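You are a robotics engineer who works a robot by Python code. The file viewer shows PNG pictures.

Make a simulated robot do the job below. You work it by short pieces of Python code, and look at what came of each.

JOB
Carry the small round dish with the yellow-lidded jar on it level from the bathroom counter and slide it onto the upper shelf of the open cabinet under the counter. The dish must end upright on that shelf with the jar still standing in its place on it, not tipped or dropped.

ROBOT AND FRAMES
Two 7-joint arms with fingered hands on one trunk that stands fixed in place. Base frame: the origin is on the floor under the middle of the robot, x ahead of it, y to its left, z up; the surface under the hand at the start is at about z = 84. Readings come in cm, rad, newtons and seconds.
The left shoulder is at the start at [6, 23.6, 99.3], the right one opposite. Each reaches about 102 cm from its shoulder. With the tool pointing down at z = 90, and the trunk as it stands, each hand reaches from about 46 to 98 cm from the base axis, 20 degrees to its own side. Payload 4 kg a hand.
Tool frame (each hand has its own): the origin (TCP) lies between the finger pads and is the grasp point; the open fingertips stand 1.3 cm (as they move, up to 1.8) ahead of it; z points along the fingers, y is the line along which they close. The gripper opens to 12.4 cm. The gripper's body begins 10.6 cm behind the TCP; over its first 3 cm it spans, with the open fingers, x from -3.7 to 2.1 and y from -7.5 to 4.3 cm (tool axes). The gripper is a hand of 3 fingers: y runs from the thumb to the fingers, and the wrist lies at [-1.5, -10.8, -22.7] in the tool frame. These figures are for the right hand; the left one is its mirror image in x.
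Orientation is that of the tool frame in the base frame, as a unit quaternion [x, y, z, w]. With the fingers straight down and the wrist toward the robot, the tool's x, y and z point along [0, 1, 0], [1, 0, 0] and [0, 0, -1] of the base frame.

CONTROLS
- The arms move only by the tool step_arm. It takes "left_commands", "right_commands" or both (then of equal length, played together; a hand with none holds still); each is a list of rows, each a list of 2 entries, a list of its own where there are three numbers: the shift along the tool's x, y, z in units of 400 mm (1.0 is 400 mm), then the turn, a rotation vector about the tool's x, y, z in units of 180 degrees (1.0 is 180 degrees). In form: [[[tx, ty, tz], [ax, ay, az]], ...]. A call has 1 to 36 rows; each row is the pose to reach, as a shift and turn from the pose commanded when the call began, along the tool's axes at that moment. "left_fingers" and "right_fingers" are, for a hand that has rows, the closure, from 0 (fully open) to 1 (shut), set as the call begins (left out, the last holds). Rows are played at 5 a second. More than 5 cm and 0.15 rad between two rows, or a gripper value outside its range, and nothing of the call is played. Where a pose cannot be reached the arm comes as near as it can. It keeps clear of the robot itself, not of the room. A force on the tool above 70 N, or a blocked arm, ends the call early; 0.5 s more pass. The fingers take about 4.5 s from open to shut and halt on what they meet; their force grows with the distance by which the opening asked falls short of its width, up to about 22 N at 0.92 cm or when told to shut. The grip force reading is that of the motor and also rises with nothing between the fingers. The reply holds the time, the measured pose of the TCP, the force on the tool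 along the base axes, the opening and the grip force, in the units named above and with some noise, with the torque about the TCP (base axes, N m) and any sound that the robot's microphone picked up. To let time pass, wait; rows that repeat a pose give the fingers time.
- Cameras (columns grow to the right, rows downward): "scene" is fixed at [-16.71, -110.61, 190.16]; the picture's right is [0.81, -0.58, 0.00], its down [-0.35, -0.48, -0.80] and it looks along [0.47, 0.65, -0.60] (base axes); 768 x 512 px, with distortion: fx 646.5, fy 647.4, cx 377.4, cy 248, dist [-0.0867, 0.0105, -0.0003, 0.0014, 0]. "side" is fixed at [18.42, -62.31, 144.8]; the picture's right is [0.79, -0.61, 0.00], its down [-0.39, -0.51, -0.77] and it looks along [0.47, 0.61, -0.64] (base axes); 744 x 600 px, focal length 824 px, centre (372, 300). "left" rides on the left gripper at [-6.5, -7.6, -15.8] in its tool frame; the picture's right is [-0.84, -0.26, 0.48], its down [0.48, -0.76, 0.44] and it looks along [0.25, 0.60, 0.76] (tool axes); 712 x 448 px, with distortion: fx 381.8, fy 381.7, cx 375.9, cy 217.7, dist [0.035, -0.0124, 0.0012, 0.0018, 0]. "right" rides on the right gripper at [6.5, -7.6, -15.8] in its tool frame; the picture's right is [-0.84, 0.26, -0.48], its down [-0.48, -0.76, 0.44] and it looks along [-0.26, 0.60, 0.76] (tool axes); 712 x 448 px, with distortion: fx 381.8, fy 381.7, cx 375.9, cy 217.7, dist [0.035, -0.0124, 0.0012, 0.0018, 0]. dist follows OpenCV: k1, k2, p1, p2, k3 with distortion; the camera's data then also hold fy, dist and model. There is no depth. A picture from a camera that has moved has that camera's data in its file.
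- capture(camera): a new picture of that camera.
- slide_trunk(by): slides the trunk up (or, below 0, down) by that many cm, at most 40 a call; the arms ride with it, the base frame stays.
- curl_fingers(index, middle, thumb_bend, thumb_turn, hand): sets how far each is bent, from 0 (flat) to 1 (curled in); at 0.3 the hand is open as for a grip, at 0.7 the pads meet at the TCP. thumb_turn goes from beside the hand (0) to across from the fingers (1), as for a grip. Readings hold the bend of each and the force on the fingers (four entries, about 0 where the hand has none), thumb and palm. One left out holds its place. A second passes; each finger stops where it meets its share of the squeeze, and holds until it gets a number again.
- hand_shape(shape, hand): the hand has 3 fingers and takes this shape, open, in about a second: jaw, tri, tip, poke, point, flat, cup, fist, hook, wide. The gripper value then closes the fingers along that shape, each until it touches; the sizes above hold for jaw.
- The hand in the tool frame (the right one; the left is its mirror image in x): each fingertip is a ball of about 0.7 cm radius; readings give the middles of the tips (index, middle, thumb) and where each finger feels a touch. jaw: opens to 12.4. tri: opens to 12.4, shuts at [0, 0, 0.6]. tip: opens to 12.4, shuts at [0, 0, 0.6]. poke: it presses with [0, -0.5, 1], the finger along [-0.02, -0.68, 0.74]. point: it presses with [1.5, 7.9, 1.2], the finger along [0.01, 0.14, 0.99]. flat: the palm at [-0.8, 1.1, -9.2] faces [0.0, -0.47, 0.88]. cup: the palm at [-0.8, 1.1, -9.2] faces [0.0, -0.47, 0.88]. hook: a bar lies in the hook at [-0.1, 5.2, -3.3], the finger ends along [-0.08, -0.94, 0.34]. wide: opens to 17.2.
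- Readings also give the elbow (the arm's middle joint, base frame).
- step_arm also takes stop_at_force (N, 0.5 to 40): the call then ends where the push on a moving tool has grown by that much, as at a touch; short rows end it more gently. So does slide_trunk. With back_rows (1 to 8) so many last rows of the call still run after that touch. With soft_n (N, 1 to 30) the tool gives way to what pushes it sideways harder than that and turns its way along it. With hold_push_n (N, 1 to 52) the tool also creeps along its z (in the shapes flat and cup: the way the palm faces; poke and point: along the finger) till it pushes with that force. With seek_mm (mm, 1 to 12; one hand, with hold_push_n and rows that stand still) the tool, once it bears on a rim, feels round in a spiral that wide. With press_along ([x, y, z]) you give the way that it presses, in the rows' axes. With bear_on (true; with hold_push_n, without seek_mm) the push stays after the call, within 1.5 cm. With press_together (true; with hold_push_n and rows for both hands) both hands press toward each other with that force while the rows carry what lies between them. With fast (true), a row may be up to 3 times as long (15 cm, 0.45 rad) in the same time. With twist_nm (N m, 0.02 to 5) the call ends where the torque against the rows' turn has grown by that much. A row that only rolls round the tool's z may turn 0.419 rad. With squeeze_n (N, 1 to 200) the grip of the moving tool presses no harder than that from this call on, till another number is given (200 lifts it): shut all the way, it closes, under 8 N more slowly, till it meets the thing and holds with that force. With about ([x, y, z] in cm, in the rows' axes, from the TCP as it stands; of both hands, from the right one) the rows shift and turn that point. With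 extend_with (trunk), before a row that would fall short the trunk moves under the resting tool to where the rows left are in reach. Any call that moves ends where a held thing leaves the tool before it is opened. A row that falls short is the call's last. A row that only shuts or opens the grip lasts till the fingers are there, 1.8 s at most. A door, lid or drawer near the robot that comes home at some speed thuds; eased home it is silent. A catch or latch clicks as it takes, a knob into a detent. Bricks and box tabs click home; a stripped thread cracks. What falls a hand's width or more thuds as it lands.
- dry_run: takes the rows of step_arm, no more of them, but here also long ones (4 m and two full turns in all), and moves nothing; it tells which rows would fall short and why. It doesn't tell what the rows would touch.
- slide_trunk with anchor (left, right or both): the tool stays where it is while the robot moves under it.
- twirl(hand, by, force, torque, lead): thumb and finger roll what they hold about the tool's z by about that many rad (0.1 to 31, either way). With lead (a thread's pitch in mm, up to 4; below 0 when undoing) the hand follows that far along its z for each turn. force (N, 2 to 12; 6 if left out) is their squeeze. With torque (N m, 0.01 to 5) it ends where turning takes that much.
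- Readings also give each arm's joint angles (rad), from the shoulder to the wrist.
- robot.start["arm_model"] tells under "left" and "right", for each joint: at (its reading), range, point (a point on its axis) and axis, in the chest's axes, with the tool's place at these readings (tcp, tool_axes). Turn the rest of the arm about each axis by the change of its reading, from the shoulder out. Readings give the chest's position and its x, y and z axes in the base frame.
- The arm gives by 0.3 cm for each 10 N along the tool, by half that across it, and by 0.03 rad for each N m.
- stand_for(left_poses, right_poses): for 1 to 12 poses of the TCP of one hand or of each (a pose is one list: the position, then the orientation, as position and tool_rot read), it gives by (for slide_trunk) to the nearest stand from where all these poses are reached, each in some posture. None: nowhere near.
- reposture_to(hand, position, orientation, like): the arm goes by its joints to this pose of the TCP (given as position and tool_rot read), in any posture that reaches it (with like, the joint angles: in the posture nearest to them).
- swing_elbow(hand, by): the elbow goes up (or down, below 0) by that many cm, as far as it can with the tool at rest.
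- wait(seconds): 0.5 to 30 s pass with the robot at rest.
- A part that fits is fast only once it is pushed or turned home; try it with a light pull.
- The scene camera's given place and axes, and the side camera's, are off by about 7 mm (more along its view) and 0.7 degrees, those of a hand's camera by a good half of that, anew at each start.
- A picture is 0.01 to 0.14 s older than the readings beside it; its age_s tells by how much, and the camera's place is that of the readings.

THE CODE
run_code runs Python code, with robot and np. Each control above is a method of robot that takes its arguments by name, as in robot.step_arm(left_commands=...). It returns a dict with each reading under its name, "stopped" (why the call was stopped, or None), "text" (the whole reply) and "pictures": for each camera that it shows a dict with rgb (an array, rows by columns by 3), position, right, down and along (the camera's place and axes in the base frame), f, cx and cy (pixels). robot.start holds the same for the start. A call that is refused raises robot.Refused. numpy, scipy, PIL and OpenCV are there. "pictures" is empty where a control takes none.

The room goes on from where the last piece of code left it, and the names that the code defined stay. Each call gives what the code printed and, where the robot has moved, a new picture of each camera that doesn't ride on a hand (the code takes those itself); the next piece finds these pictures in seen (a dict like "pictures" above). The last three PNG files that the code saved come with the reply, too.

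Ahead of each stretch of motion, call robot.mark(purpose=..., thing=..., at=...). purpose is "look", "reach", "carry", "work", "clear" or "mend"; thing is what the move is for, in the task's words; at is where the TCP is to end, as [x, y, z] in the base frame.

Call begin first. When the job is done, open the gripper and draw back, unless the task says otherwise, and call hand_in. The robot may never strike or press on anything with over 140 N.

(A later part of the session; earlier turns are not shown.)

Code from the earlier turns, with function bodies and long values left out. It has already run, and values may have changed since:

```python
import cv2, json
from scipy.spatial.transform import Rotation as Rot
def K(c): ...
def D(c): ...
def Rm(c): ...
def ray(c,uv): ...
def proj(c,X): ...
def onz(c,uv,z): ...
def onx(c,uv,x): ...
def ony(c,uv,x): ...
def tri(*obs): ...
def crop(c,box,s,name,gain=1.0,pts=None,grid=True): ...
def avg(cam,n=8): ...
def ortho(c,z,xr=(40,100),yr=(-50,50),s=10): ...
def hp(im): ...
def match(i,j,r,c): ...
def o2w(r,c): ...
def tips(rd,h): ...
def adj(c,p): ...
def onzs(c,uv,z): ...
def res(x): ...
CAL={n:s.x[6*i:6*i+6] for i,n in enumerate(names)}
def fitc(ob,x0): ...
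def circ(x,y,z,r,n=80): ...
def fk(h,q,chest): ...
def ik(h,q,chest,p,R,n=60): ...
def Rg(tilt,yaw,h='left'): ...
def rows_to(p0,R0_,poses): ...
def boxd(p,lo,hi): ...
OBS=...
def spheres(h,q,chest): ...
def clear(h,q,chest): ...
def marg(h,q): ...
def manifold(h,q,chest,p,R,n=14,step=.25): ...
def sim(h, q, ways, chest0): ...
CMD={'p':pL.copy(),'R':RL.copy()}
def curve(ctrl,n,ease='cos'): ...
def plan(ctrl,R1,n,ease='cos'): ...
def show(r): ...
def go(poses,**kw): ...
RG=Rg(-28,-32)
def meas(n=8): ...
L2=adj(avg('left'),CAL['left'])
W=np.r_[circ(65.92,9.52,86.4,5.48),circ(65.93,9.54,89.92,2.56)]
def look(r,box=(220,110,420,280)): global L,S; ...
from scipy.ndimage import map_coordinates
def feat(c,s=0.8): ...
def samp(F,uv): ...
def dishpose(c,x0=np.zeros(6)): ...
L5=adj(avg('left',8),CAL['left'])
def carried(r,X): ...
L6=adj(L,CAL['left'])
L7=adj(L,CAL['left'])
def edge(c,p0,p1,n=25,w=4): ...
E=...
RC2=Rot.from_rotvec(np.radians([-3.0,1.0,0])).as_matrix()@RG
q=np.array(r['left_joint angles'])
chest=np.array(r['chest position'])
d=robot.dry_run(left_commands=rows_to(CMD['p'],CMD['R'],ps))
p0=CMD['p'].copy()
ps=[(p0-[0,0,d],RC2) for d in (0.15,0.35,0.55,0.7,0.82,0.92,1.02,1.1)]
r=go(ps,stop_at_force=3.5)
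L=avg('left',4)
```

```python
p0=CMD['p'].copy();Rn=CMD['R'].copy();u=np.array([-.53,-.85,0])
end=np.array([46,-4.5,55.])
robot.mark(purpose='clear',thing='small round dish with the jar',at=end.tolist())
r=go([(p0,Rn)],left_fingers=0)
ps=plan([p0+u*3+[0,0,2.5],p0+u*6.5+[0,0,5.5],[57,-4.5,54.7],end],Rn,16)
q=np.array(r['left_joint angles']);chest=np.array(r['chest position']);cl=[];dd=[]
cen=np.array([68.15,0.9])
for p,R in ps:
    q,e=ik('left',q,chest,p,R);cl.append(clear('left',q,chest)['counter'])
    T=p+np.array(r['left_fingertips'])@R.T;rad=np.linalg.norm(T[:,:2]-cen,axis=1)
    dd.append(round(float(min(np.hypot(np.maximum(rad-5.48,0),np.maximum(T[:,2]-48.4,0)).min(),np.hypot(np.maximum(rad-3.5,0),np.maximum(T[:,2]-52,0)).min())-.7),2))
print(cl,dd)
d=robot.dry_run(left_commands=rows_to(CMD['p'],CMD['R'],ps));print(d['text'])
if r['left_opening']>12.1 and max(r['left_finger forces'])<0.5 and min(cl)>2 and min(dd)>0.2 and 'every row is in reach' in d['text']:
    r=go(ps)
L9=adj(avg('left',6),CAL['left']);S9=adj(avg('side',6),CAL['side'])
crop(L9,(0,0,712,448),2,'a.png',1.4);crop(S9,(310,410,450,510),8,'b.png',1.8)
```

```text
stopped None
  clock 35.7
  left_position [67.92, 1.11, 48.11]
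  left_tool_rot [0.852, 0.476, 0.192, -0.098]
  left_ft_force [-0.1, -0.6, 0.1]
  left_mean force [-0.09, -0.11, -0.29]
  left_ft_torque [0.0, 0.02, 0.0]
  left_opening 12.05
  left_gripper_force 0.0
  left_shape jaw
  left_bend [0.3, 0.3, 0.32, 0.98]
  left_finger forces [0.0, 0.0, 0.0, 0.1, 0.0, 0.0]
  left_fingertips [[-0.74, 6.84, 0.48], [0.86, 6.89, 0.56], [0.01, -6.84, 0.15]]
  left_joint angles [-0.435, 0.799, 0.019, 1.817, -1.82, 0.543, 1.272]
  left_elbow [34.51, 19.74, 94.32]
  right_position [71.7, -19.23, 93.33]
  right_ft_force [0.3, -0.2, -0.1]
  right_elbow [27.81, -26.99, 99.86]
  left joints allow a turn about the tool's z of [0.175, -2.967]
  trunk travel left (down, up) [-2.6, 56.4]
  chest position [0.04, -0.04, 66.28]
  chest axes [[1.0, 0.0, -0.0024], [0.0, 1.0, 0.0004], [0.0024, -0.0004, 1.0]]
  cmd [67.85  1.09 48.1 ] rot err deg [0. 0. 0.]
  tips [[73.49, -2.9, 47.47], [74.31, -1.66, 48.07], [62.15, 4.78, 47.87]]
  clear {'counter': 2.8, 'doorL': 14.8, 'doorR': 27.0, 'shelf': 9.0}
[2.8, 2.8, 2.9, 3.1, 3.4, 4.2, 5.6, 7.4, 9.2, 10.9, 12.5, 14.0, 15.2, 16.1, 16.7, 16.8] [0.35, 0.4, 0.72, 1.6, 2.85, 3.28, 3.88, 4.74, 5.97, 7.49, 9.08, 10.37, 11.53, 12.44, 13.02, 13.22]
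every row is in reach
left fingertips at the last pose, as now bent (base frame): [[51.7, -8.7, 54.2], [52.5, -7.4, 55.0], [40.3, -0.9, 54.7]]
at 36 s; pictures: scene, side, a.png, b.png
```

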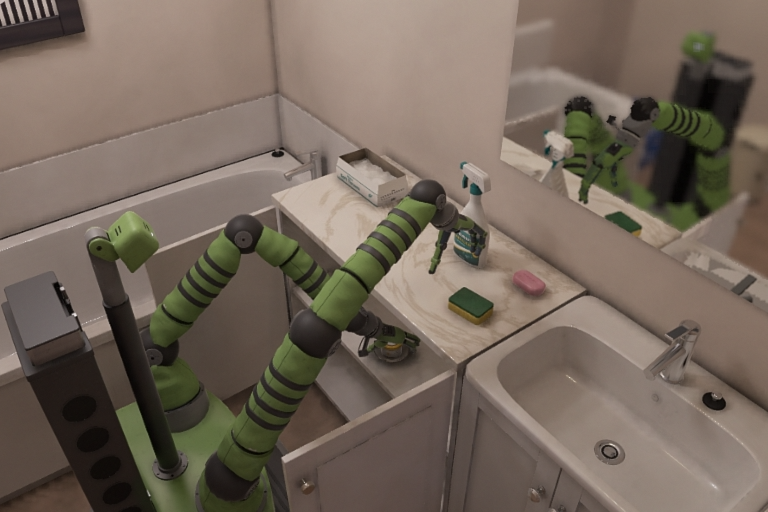

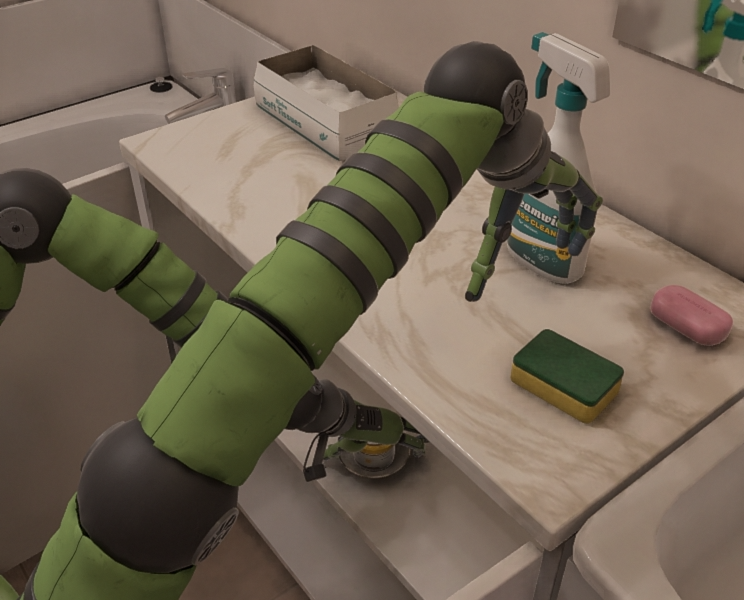

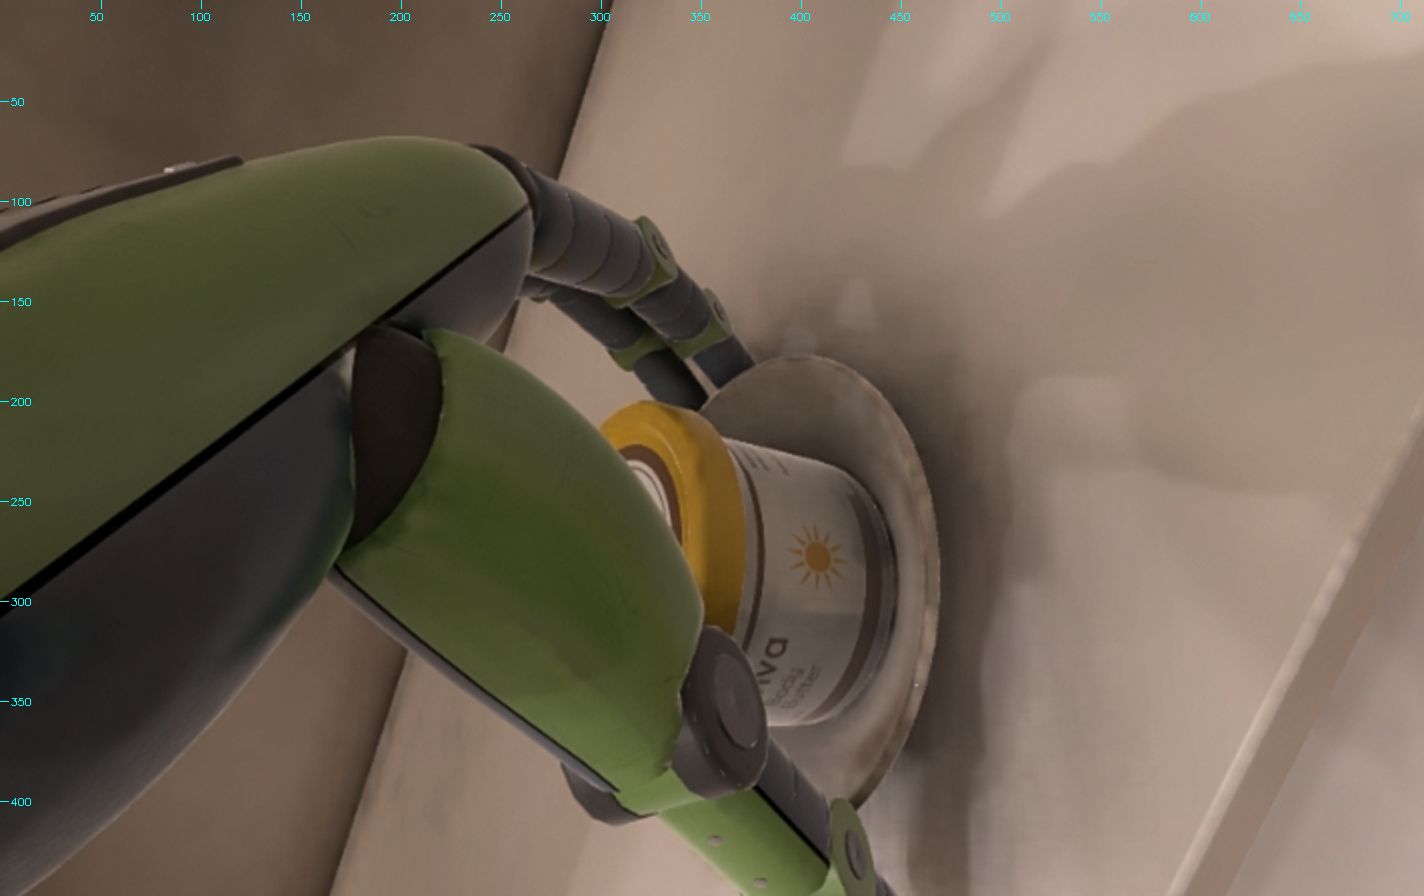

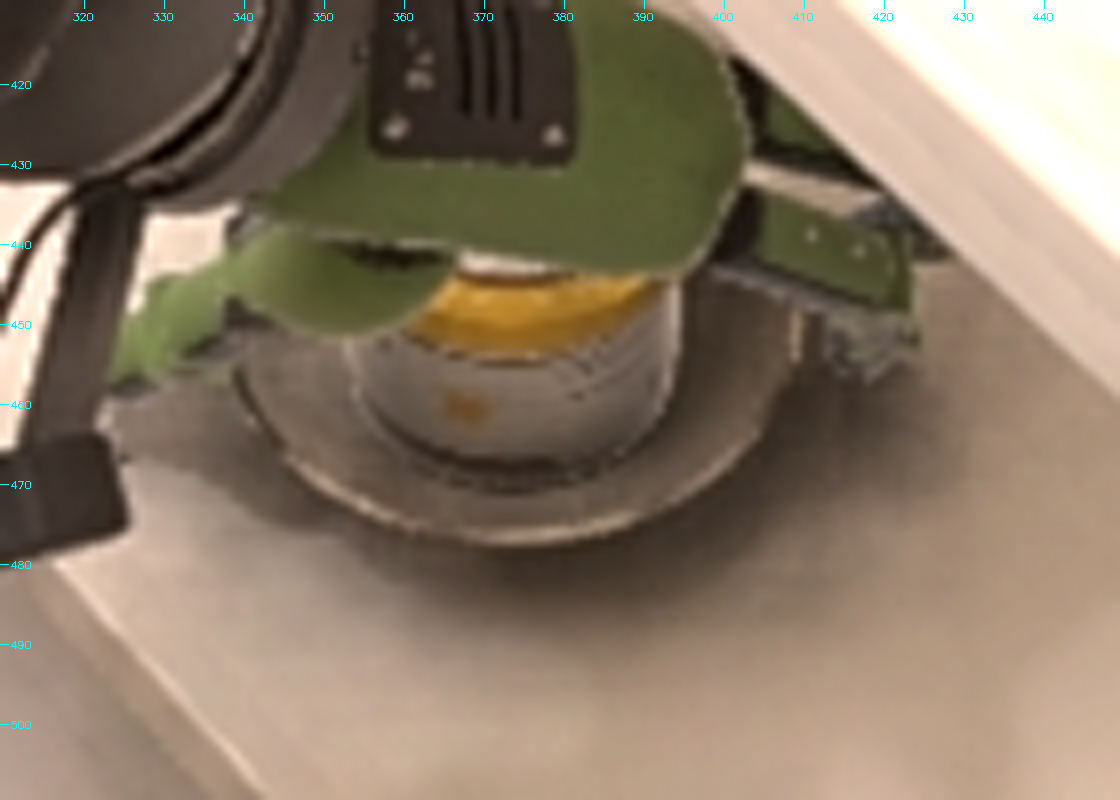

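```python
robot.mark(purpose='clear',thing='small round dish with the jar',at=end.tolist())
r=go(ps)
L9=adj(avg('left',6),CAL['left']);S9=adj(avg('side',6),CAL['side']);C9=adj(avg('scene',6),CAL['scene'])
W9=np.r_[circ(68.15,1.0,48.4,5.48),circ(68.16,1.02,51.92,2.56)]
crop(L9,(0,0,712,448),2,'a.png',1.4,proj(L9,W9));crop(S9,(310,400,450,510),8,'b.png',1.6,proj(S9,W9));crop(C9,(360,315,430,380),12,'c.png',1.6,proj(C9,W9))
```

```text
stopped None
  clock 39.4
  left_position [46.25, -4.67, 54.88]
  left_tool_rot [0.852, 0.476, 0.193, -0.097]
  left_ft_force [0.6, 0.3, -0.1]
  left_ft_torque [-0.02, 0.02, -0.04]
  left_opening 12.02
  left_gripper_force 0.1
  left_shape jaw
  left_bend [0.3, 0.3, 0.32, 0.98]
  left_finger forces [0.0, 0.0, 0.0, 0.0, 0.1, 0.0]
  left_fingertips [[-0.74, 6.84, 0.48], [0.86, 6.89, 0.56], [0.01, -6.84, 0.15]]
  left_joint angles [-0.719, 0.532, 0.168, 2.244, -1.637, 0.812, 1.482]
  left_elbow [23.4, 19.61, 102.28]
  right_position [71.7, -19.23, 93.33]
  right_ft_force [1.1, -0.6, -1.2]
  right_elbow [27.63, -26.86, 99.31]
  left joints allow a turn about the tool's z of [4.014, -3.316]
  trunk travel left (down, up) [-2.6, 56.4]
  chest position [0.01, -0.04, 66.28]
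  chest axes [[1.0, 0.0, -0.0019], [0.0, 1.0, 0.0005], [0.0019, -0.0005, 1.0]]
  cmd [46.  -4.5 55. ] rot err deg [-0.04 -0.15 -0.03]
  tips [[51.82, -8.68, 54.26], [52.64, -7.44, 54.86], [40.48, -1.0, 54.62]]
  clear {'counter': 16.8, 'doorL': 15.1, 'doorR': 21.3, 'shelf': 23.0}
at 39 s; pictures: scene, side, a.png, b.png, c.png
```

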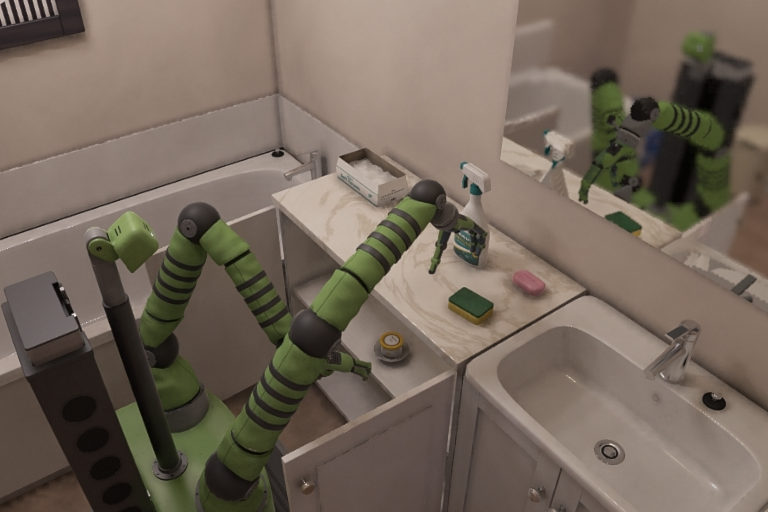

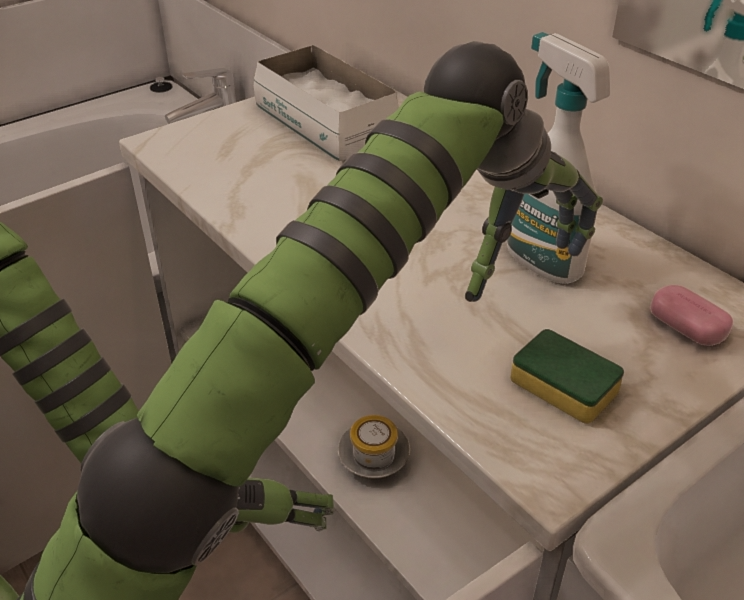

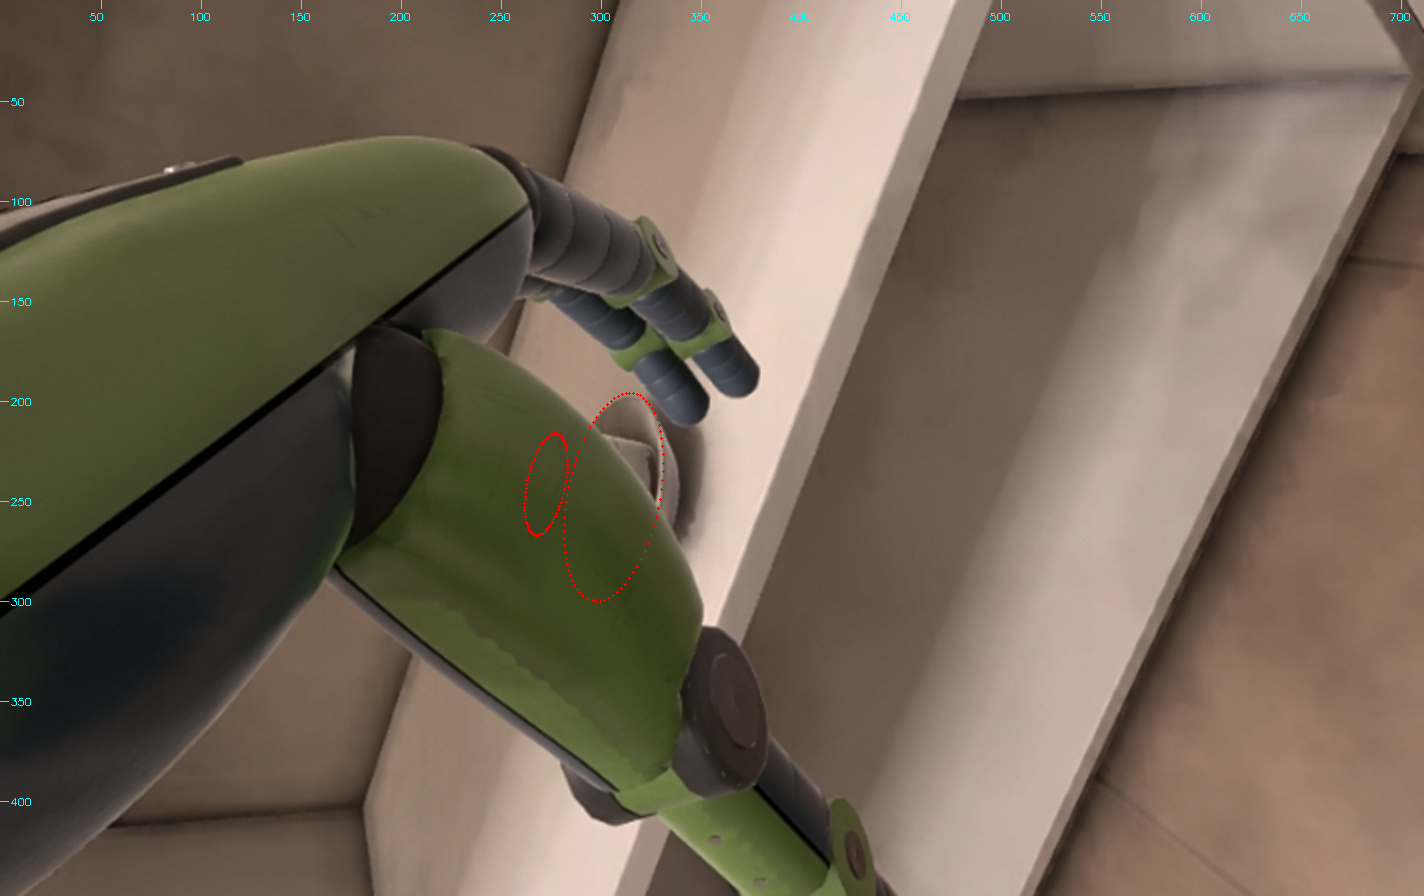

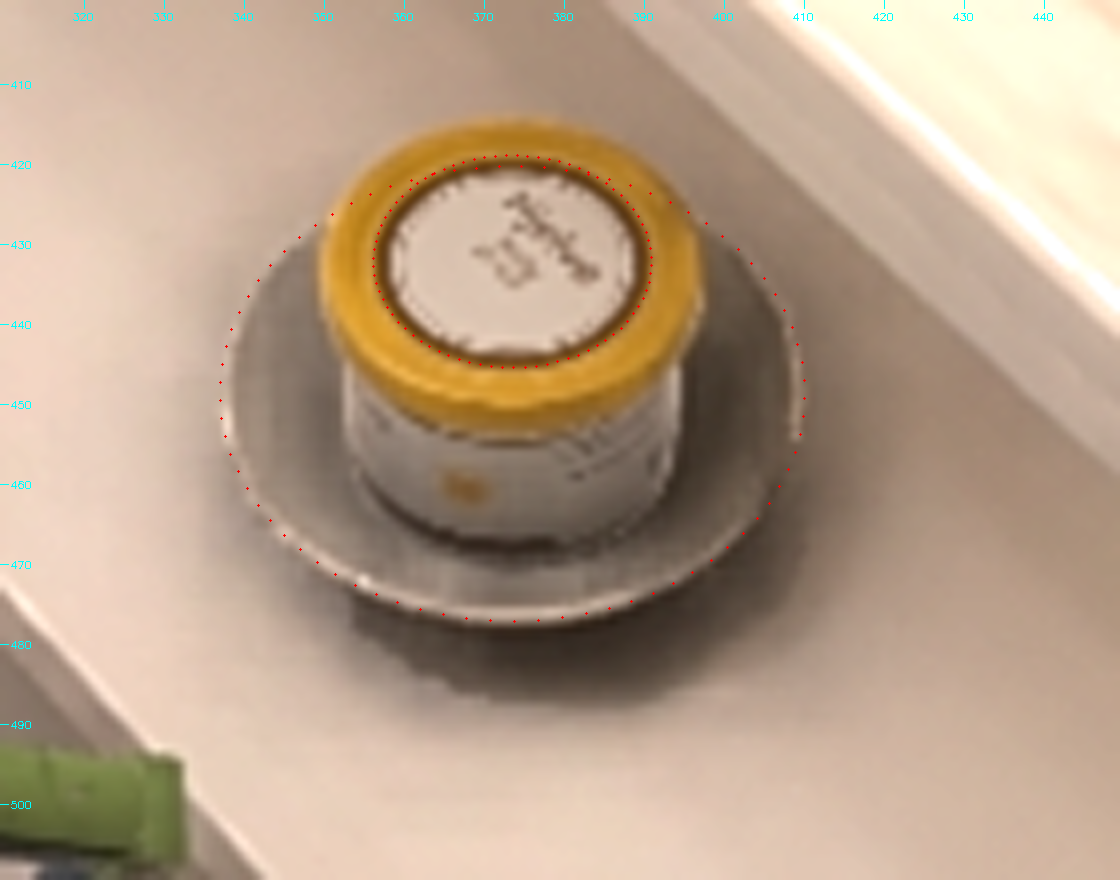

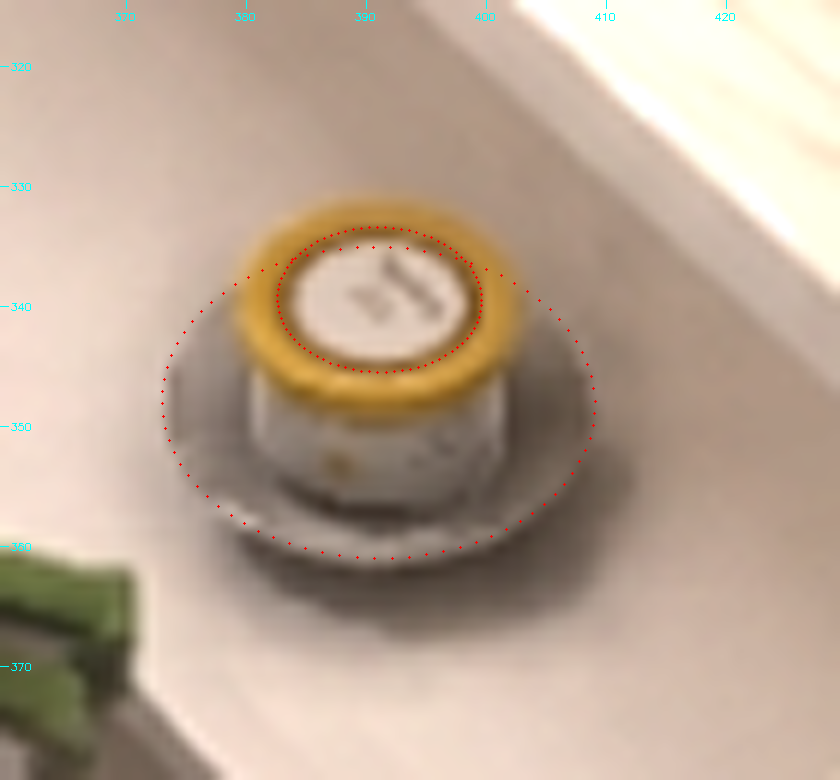

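Request:
hand_in()

```text
Handed in.
```

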